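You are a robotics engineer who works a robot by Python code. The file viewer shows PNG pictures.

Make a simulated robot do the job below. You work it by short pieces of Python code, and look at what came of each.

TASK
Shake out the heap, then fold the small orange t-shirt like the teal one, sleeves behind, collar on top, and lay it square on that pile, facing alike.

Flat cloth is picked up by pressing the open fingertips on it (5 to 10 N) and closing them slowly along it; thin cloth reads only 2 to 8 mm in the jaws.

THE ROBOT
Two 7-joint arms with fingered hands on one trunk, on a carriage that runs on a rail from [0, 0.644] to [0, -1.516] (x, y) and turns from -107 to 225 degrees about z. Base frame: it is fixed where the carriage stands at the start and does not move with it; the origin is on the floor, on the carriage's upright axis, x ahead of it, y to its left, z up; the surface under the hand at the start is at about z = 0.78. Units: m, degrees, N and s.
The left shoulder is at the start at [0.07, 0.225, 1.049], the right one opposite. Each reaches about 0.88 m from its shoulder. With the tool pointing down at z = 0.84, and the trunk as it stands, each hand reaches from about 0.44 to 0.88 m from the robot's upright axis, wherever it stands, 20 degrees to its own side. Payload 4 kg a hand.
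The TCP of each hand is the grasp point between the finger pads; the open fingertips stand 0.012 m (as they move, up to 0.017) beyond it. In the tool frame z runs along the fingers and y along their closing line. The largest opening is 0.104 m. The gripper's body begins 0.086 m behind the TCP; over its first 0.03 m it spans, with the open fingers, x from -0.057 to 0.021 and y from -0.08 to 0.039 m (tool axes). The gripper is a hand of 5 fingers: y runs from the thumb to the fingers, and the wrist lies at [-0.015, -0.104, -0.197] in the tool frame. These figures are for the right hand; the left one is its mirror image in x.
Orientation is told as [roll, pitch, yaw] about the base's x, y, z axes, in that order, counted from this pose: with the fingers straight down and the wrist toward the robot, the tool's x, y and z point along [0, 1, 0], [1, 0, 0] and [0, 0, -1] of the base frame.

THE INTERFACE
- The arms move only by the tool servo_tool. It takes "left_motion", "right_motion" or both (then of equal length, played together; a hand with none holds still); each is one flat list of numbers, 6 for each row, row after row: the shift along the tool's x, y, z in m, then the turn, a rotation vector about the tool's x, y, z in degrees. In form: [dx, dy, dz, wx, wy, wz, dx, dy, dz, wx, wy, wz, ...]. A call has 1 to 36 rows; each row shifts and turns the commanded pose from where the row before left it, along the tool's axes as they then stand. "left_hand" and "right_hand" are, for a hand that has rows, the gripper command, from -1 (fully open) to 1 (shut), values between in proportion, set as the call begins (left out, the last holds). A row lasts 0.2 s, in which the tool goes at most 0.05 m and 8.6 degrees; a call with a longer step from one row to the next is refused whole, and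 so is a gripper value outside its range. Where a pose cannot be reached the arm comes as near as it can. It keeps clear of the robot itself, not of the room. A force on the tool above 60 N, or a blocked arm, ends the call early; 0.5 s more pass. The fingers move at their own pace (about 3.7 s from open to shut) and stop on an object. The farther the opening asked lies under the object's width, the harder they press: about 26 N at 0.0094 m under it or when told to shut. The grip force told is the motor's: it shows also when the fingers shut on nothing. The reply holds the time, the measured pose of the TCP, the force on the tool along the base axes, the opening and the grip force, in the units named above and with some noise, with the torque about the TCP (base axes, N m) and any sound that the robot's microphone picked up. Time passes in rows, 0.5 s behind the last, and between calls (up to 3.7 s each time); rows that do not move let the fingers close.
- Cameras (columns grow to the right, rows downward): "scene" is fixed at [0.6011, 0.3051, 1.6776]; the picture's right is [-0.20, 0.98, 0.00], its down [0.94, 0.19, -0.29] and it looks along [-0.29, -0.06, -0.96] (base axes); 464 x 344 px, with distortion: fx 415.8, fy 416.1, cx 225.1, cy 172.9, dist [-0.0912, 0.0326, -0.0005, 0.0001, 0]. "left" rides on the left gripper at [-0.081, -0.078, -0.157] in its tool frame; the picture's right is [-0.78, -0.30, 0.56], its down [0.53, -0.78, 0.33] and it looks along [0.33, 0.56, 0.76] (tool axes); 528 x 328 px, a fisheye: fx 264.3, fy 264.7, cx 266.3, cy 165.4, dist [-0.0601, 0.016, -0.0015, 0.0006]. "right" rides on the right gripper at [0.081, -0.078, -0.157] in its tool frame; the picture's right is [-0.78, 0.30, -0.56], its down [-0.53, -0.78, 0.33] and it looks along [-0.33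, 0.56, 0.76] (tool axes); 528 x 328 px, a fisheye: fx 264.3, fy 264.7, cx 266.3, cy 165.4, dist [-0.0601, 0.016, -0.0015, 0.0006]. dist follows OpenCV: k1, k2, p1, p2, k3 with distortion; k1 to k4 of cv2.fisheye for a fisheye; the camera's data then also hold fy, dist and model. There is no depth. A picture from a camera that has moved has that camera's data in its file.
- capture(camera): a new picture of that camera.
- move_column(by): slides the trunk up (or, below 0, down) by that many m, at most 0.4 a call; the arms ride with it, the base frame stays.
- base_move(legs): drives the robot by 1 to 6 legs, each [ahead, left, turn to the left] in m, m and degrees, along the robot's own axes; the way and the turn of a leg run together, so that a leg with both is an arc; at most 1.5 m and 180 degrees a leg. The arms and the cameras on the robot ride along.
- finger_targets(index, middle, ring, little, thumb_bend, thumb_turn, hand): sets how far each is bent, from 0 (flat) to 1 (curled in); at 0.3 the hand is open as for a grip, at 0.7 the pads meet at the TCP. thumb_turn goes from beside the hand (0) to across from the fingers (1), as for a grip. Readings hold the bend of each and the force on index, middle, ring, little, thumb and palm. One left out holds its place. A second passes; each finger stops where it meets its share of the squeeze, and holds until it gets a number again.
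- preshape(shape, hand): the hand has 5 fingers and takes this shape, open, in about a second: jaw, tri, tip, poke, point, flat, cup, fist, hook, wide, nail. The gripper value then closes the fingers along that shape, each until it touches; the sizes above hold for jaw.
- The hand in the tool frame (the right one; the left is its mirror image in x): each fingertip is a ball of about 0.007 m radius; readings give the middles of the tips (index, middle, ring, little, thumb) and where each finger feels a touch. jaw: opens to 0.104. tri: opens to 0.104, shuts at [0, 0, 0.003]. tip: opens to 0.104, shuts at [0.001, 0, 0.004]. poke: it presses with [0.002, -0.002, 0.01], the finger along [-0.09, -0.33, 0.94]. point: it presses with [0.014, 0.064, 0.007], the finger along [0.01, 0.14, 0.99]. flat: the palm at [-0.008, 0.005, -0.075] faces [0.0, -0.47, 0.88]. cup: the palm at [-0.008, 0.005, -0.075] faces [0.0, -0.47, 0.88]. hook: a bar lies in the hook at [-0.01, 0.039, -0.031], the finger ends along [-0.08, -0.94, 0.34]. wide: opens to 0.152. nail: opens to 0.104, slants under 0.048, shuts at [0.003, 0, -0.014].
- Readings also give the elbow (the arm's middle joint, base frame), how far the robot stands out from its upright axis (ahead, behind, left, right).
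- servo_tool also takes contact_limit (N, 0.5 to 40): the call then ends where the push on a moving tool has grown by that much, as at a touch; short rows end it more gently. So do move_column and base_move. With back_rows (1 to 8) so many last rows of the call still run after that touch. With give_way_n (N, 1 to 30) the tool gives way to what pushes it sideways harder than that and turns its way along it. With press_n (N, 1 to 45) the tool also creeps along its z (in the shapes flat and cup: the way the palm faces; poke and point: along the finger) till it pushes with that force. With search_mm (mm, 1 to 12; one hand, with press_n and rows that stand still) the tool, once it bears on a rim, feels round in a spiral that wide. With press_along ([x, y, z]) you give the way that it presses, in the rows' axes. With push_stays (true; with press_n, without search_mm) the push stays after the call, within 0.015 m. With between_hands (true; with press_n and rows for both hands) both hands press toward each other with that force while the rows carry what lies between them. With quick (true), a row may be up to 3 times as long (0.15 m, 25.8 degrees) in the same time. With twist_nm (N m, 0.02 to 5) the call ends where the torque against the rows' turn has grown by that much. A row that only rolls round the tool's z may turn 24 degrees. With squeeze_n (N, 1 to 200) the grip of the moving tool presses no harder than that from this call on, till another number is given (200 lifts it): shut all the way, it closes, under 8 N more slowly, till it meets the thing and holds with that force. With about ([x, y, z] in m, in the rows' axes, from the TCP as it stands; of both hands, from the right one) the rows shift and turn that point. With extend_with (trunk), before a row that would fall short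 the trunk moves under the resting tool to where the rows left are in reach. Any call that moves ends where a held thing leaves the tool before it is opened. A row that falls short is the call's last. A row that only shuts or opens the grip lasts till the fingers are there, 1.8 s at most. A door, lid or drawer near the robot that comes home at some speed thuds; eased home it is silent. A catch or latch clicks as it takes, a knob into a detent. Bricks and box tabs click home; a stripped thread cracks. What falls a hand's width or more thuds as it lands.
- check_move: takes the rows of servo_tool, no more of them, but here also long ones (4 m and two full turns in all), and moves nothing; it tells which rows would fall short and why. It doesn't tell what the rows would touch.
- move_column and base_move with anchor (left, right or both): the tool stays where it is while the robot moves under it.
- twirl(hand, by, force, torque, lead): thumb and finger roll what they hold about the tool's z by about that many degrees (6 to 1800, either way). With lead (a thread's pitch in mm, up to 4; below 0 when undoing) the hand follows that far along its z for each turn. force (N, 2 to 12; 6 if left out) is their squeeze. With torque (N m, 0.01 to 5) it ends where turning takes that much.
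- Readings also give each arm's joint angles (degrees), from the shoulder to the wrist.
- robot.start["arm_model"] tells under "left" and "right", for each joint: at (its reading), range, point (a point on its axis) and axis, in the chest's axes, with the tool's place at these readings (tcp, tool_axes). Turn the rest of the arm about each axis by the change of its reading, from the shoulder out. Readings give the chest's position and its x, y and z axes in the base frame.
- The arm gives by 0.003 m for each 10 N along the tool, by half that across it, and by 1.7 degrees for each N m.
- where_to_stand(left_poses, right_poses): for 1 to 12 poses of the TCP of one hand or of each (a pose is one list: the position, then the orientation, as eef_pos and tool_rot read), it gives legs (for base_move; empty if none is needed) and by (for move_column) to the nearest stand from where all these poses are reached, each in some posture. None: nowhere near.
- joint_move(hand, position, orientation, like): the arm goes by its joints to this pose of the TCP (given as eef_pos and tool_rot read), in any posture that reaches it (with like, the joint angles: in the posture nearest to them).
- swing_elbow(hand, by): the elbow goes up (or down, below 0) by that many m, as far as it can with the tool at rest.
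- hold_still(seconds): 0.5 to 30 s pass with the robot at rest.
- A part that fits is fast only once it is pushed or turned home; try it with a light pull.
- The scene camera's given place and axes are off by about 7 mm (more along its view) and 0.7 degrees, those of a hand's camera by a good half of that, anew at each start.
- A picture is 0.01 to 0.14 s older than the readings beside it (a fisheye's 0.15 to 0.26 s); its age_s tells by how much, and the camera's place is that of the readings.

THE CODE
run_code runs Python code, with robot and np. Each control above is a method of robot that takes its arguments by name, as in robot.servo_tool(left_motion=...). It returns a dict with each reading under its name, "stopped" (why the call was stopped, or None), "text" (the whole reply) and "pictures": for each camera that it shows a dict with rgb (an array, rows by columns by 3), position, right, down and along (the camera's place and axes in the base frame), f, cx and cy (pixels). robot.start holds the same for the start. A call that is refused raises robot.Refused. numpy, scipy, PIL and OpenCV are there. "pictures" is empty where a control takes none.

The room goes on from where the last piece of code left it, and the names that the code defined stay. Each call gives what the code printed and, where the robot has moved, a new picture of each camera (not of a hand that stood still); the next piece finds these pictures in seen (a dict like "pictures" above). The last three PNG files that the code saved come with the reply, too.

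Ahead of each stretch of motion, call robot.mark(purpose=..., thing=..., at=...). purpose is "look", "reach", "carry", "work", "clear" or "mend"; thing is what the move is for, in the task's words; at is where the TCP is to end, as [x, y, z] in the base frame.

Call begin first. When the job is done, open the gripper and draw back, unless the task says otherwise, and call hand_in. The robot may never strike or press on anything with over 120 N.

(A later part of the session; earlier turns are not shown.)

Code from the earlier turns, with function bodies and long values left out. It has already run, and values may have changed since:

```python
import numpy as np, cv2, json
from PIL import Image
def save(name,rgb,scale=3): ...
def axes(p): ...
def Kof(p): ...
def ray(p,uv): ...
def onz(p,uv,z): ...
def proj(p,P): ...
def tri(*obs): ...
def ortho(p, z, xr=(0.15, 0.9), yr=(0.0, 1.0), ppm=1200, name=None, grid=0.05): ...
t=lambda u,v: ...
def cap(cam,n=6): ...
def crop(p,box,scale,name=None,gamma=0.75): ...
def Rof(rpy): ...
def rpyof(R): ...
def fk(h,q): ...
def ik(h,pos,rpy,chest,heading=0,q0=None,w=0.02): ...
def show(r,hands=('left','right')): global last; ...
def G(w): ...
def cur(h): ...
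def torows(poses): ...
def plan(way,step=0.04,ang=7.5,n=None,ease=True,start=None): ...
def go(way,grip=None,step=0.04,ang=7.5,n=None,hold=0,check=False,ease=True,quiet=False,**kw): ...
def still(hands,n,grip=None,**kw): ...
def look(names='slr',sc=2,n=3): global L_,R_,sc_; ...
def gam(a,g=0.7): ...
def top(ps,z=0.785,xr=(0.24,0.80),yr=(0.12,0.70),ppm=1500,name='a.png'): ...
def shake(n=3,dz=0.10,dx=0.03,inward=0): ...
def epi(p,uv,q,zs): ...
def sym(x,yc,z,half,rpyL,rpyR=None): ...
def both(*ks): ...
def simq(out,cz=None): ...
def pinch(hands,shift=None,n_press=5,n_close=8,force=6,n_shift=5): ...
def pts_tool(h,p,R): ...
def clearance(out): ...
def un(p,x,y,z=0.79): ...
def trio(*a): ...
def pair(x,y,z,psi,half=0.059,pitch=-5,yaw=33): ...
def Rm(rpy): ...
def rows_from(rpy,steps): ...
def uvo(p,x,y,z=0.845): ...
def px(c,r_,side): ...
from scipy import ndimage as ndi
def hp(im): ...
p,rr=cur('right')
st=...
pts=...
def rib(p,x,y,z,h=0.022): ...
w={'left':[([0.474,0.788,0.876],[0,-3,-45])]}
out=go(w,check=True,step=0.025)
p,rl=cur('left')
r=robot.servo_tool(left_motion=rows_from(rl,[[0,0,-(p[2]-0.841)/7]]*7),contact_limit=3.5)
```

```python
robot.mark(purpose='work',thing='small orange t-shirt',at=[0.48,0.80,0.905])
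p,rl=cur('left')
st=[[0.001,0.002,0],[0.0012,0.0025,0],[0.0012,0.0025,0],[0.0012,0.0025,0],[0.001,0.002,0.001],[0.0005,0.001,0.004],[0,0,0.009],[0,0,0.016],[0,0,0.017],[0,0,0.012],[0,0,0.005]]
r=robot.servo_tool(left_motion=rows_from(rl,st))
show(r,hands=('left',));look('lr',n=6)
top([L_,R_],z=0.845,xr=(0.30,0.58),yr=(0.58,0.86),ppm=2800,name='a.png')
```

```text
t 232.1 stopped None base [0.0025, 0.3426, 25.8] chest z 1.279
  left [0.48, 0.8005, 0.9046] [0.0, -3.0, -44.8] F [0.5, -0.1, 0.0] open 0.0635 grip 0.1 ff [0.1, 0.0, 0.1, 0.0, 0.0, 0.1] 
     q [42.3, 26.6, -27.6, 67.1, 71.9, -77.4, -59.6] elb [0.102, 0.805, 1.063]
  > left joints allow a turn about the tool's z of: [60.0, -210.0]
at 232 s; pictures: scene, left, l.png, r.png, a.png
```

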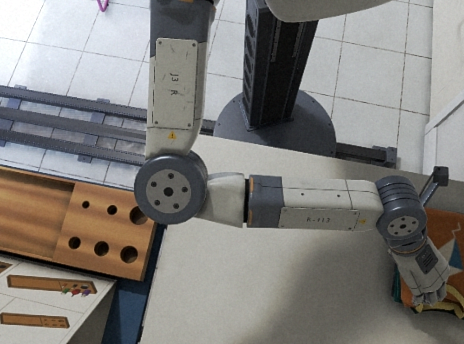

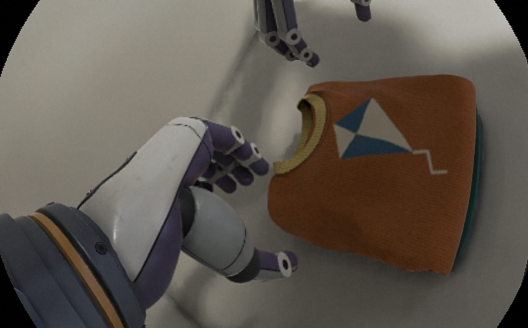

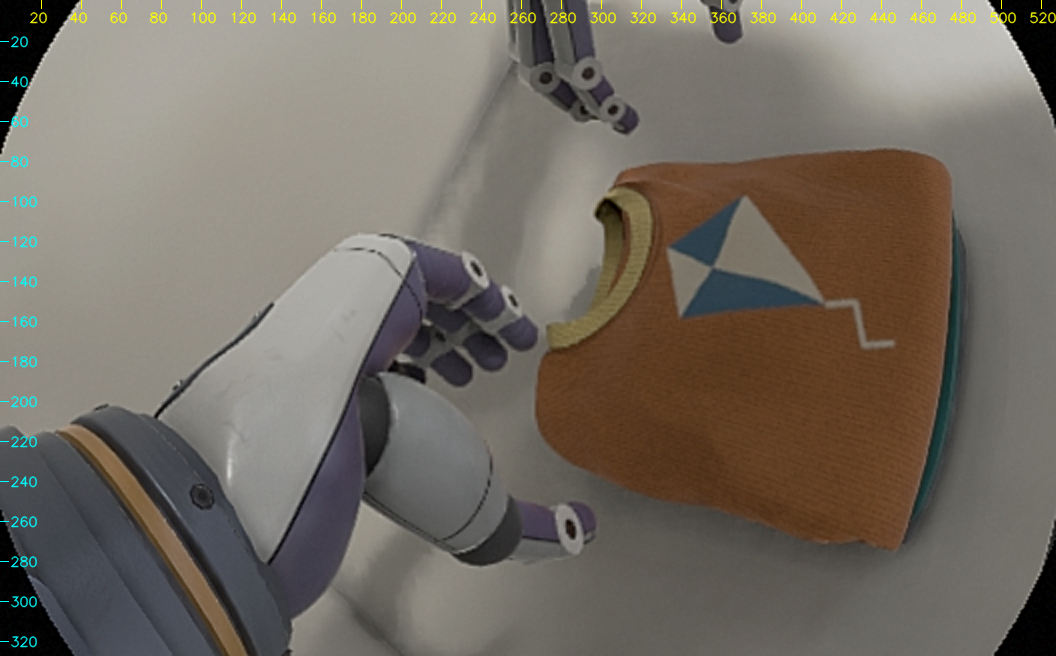

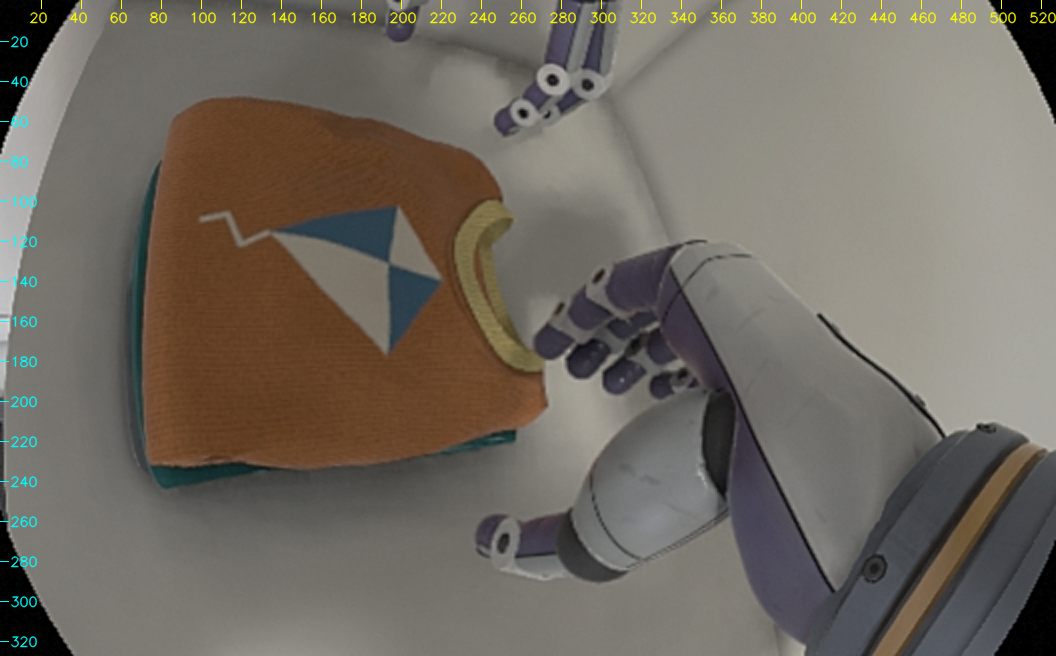

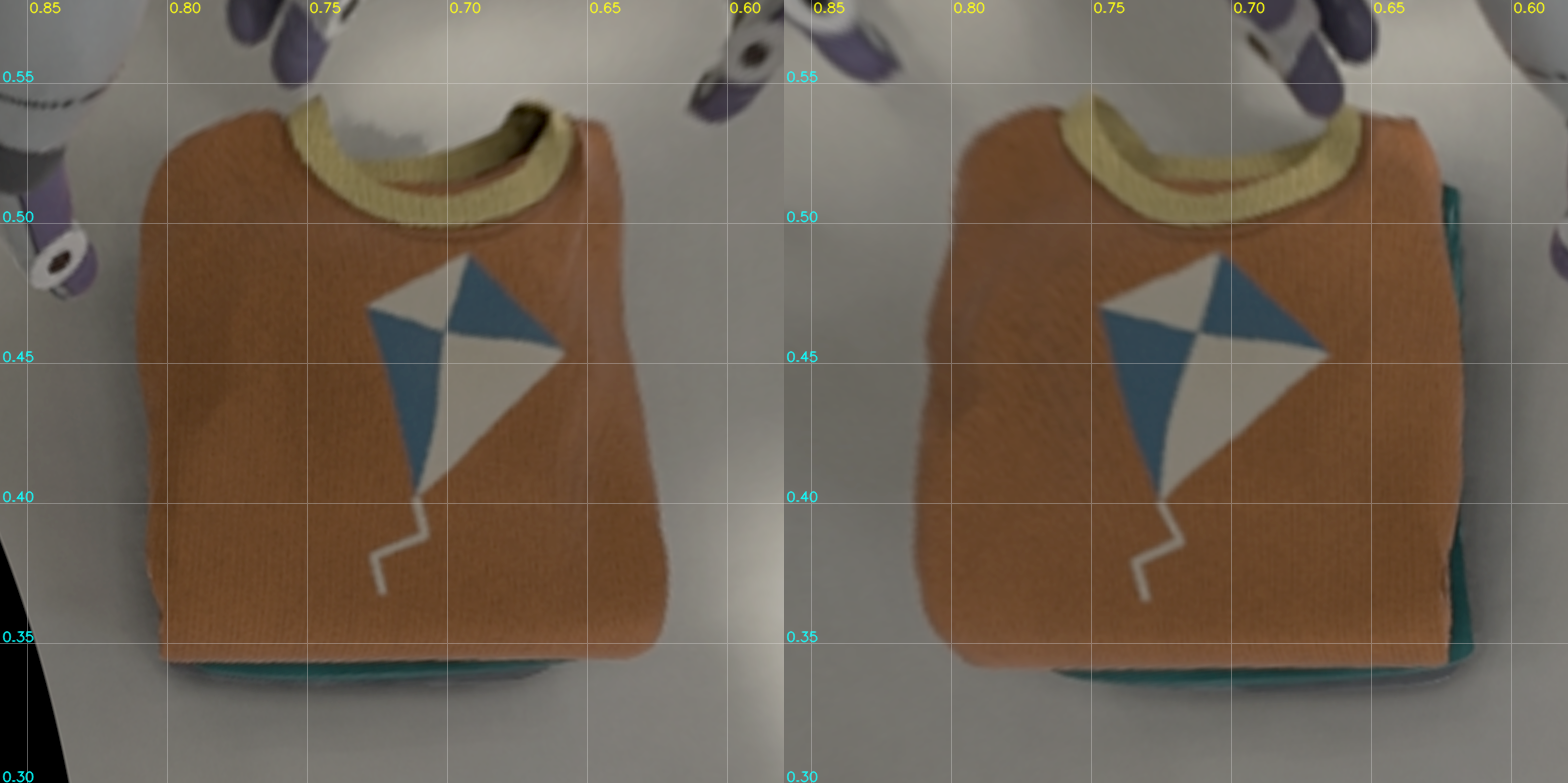

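```python
w={'left':[([0.40,0.79,1.02],[0,-10,-30])],'right':[([0.44,0.47,1.02],[0,-8,35])]}
out=go(w,check=True,step=0.035)
print(clearance(out))
try: print(simq(out))
except Exception as e: print(e)
```

```text
6 rows every row is in reach
left fingertips at the last pose, as now bent (base frame): [[0.431, 0.765, 1.023], [0.439, 0.78, 1.023], [0.447, 0.794, 1.027], [0.455, 0.807, 1.039], [0.365, 0.81, 1.01]]
right fingertips at the last pose, as now bent (base frame): [[0.469, 0.498, 1.021], [0.479, 0.484, 1.021], [0.488, 0.47, 1.025], [0.497, 0.458, 1.038], [0.408, 0.448, 1.011]]
0 min 0.169 (np.int64(1), np.int64(1)) Rwrist [0.427 0.514 1.093] Relb [0.44  0.193 1.084] Lelb [0.092 0.845 1.107]
1 min 0.185 (np.int64(1), np.int64(1)) Rwrist [0.419 0.5   1.103] Relb [0.444 0.18  1.089] Lelb [0.079 0.855 1.113]
2 min 0.215 (np.int64(1), np.int64(1)) Rwrist [0.403 0.475 1.123] Relb [0.454 0.158 1.105] Lelb [0.055 0.867 1.119]
3 min 0.251 (np.int64(1), np.int64(1)) Rwrist [0.384 0.446 1.147] Relb [0.465 0.136 1.13 ] Lelb [0.029 0.878 1.127]
4 min 0.273 (np.int64(5), np.int64(5)) Rwrist [0.366 0.418 1.17 ] Relb [0.475 0.116 1.16 ] Lelb [0.004 0.887 1.137]
5 min 0.288 (np.int64(5), np.int64(5)) Rwrist [0.35  0.395 1.19 ] Relb [0.482 0.102 1.189] Lelb [-0.017  0.893  1.147]
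6 min 0.296 (np.int64(5), np.int64(5)) Rwrist [0.342 0.383 1.201] Relb [0.484 0.096 1.206] Lelb [-0.028  0.896  1.152]
None
left 0 [0.48  0.8   0.905] err 0.000 mg 49 [ 51.  35. -50.  67.  88. -66. -57.] elb [0.09 0.84 1.11]
left 2 [0.457 0.798 0.937] err 0.000 mg 53 [ 49.  43. -50.  79.  90. -62. -48.] elb [0.06 0.87 1.12]
left 4 [0.423 0.793 0.987] err 0.000 mg 50 [ 46.  52. -47.  94.  89. -58. -35.] elb [0.   0.89 1.14]
left 6 [0.4  0.79 1.02] err 0.000 mg 41 [ 44.  58. -44. 103.  89. -56. -27.] elb [-0.03  0.9   1.15]
right 0 [0.48  0.616 0.901] err 0.000 mg 44 [ 52.  21. -74.  97.  28. -64.  46.] elb [0.44 0.19 1.08]
right 2 [0.469 0.575 0.935] err 0.000 mg 35 [ 55.  28. -77. 109.  26. -71.  57.] elb [0.45 0.16 1.1 ]
right 4 [0.451 0.511 0.986] err 0.000 mg 18 [ 65.  37. -85. 126.  26. -81.  75.] elb [0.48 0.12 1.16]
right 6 [0.44 0.47 1.02] err 0.000 mg 8 [ 74.  42. -91. 136.  28. -86.  86.] elb [0.48 0.1  1.21]
None
at 232 s; pictures: scene
```

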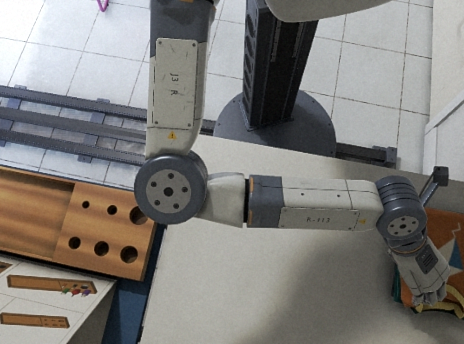

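```python
robot.mark(purpose='clear',thing='small orange t-shirt',at=[0.42,0.78,1.01])
w={'left':[([0.42,0.78,1.01],[0,-10,-35])],'right':[([0.47,0.50,1.0],[0,-10,42])]}
go(w,grip={'left':-1,'right':-1},step=0.025)
look('slr',n=6)
top([L_,R_],z=0.845,xr=(0.30,0.58),yr=(0.58,0.86),ppm=2800,name='a.png')
```

```text
t 233.9 stopped None base [0.0025, 0.3426, 25.8] chest z 1.2795
  left [0.4198, 0.78, 1.0102] [0.0, -10.0, -35.4] F [0.2, -0.4, -0.3] open 0.1034 grip 0.1 ff [0.0, 0.0, 0.0, 0.0, 0.0, 0.0] 
     q [32.4, 37.2, -17.6, 97.5, 75.1, -78.5, -36.4] elb [0.026, 0.831, 1.058]
  right [0.4699, 0.5, 1.0] [-0.2, -10.1, 42.2] F [-0.1, 0.1, 0.1] open 0.0966 grip 0.0 ff [0.1, 0.1, 0.1, 0.0, 0.0, 0.0] 
     q [57.7, 40.5, -76.2, 127.7, 22.7, -78.7, 67.3] elb [0.4589, 0.089, 1.139]
  > left joints allow a turn about the tool's z of: [150.0, -110.0]
  > right joints allow a turn about the tool's z of: [90.0, -240.0]
at 239 s; pictures: scene, right, left, l.png, r.png, a.png
```

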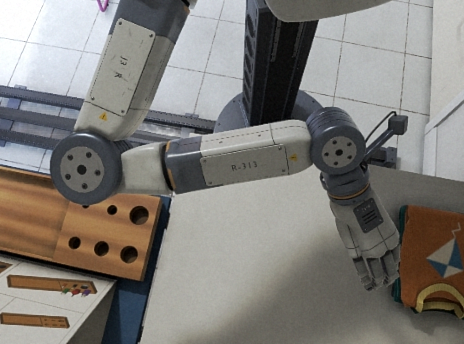

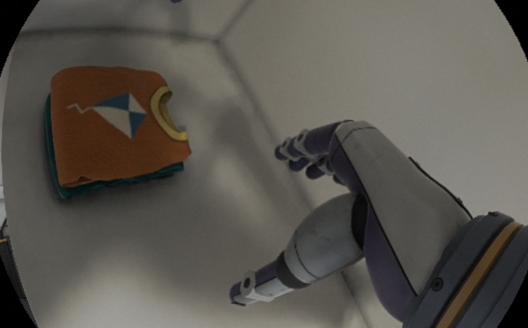

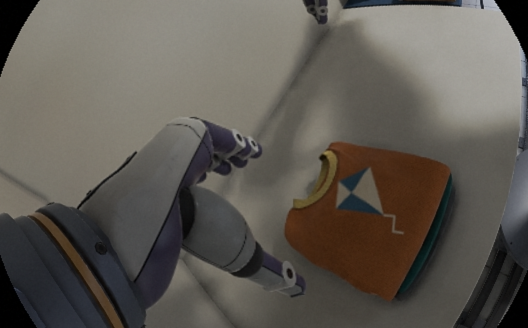

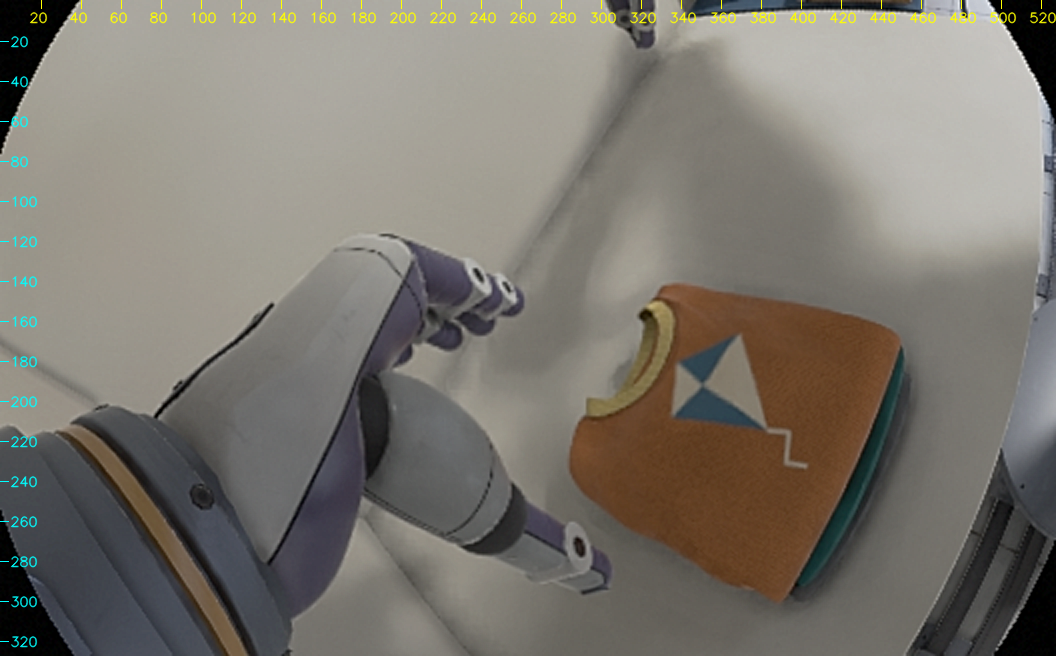

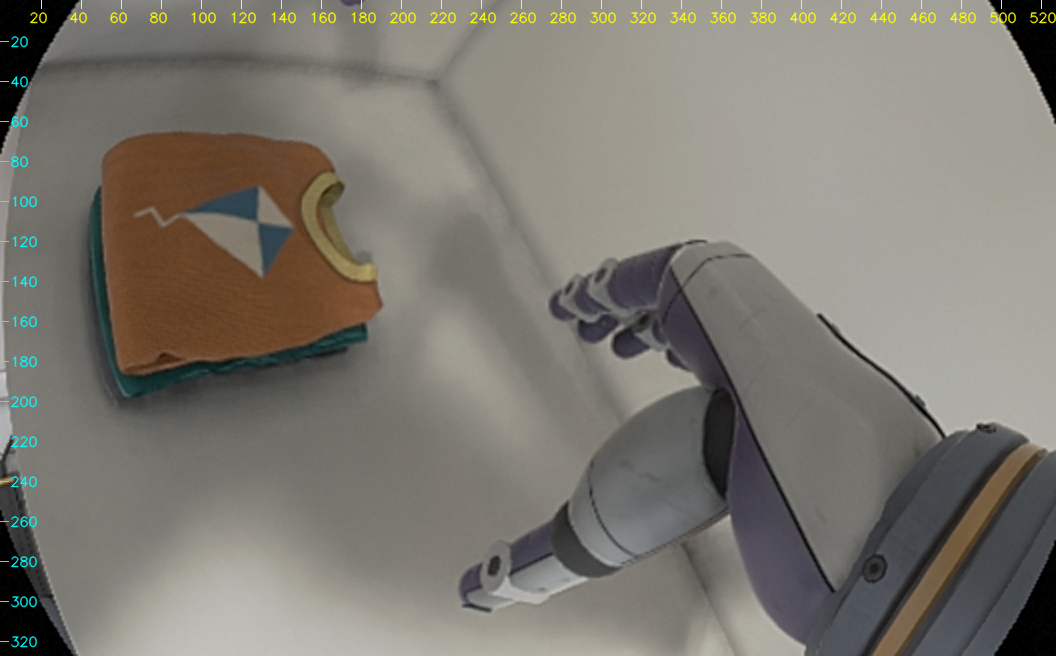

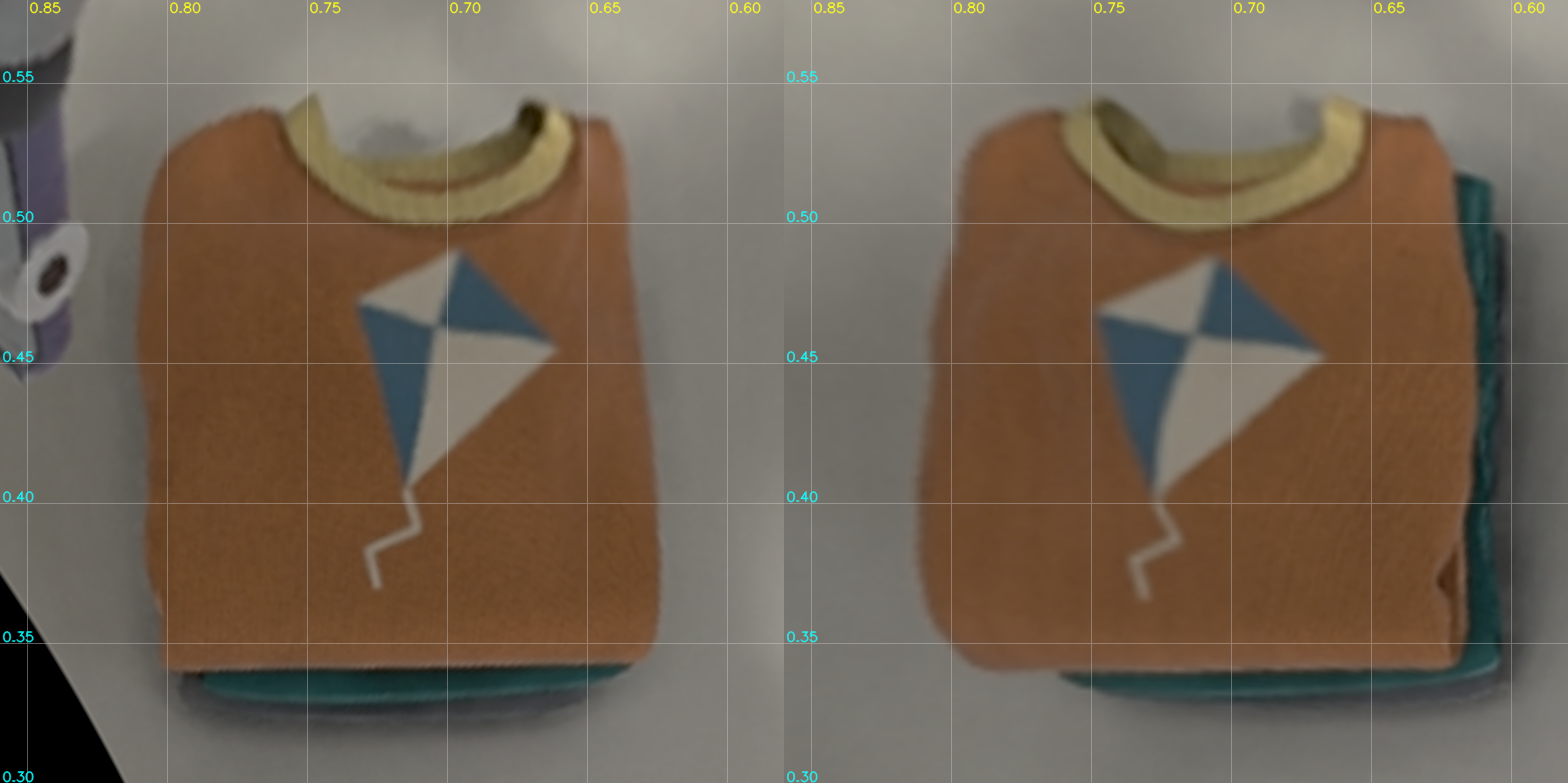

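```python
s0=robot.start['pictures']['scene']['rgb'];s1=cap('scene',6)['rgb']
Image.fromarray(cv2.resize(np.hstack([s0,s1]).astype(np.uint8),None,fx=1.7,fy=1.7,interpolation=cv2.INTER_CUBIC)).save('a.png')
Image.fromarray(cv2.resize(np.hstack([s0[185:335,375:],s1[185:335,375:]]).astype(np.uint8),None,fx=6,fy=6,interpolation=cv2.INTER_CUBIC)).save('b.png')
```

```text
at 242 s; pictures: a.png, b.png
```

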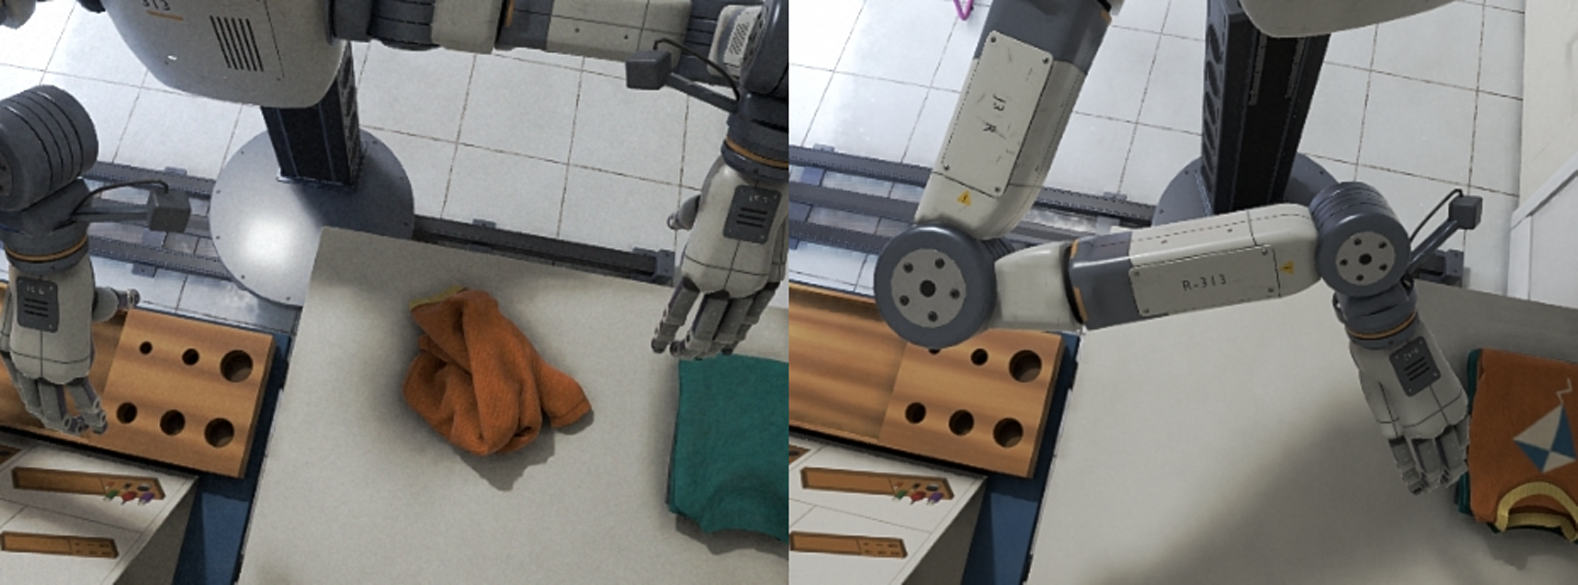

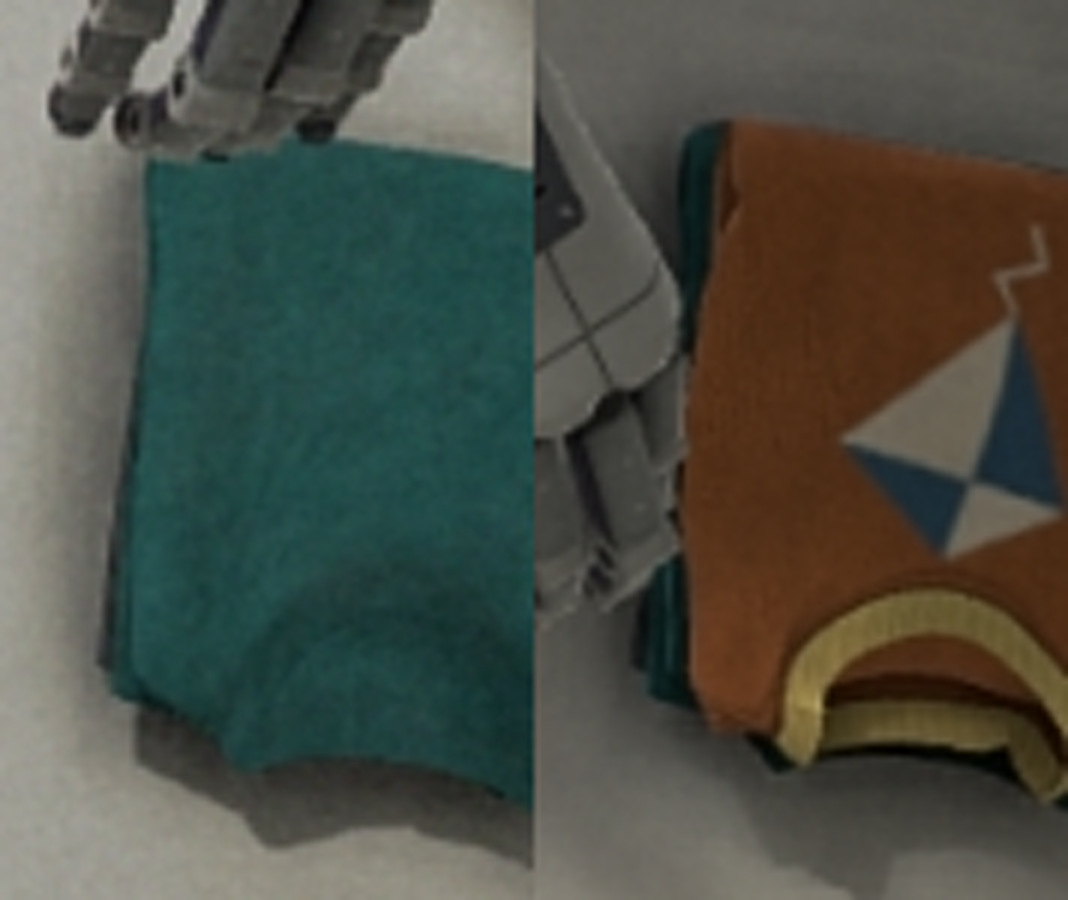

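Request:
hand_in()

```text
Handed in.
```

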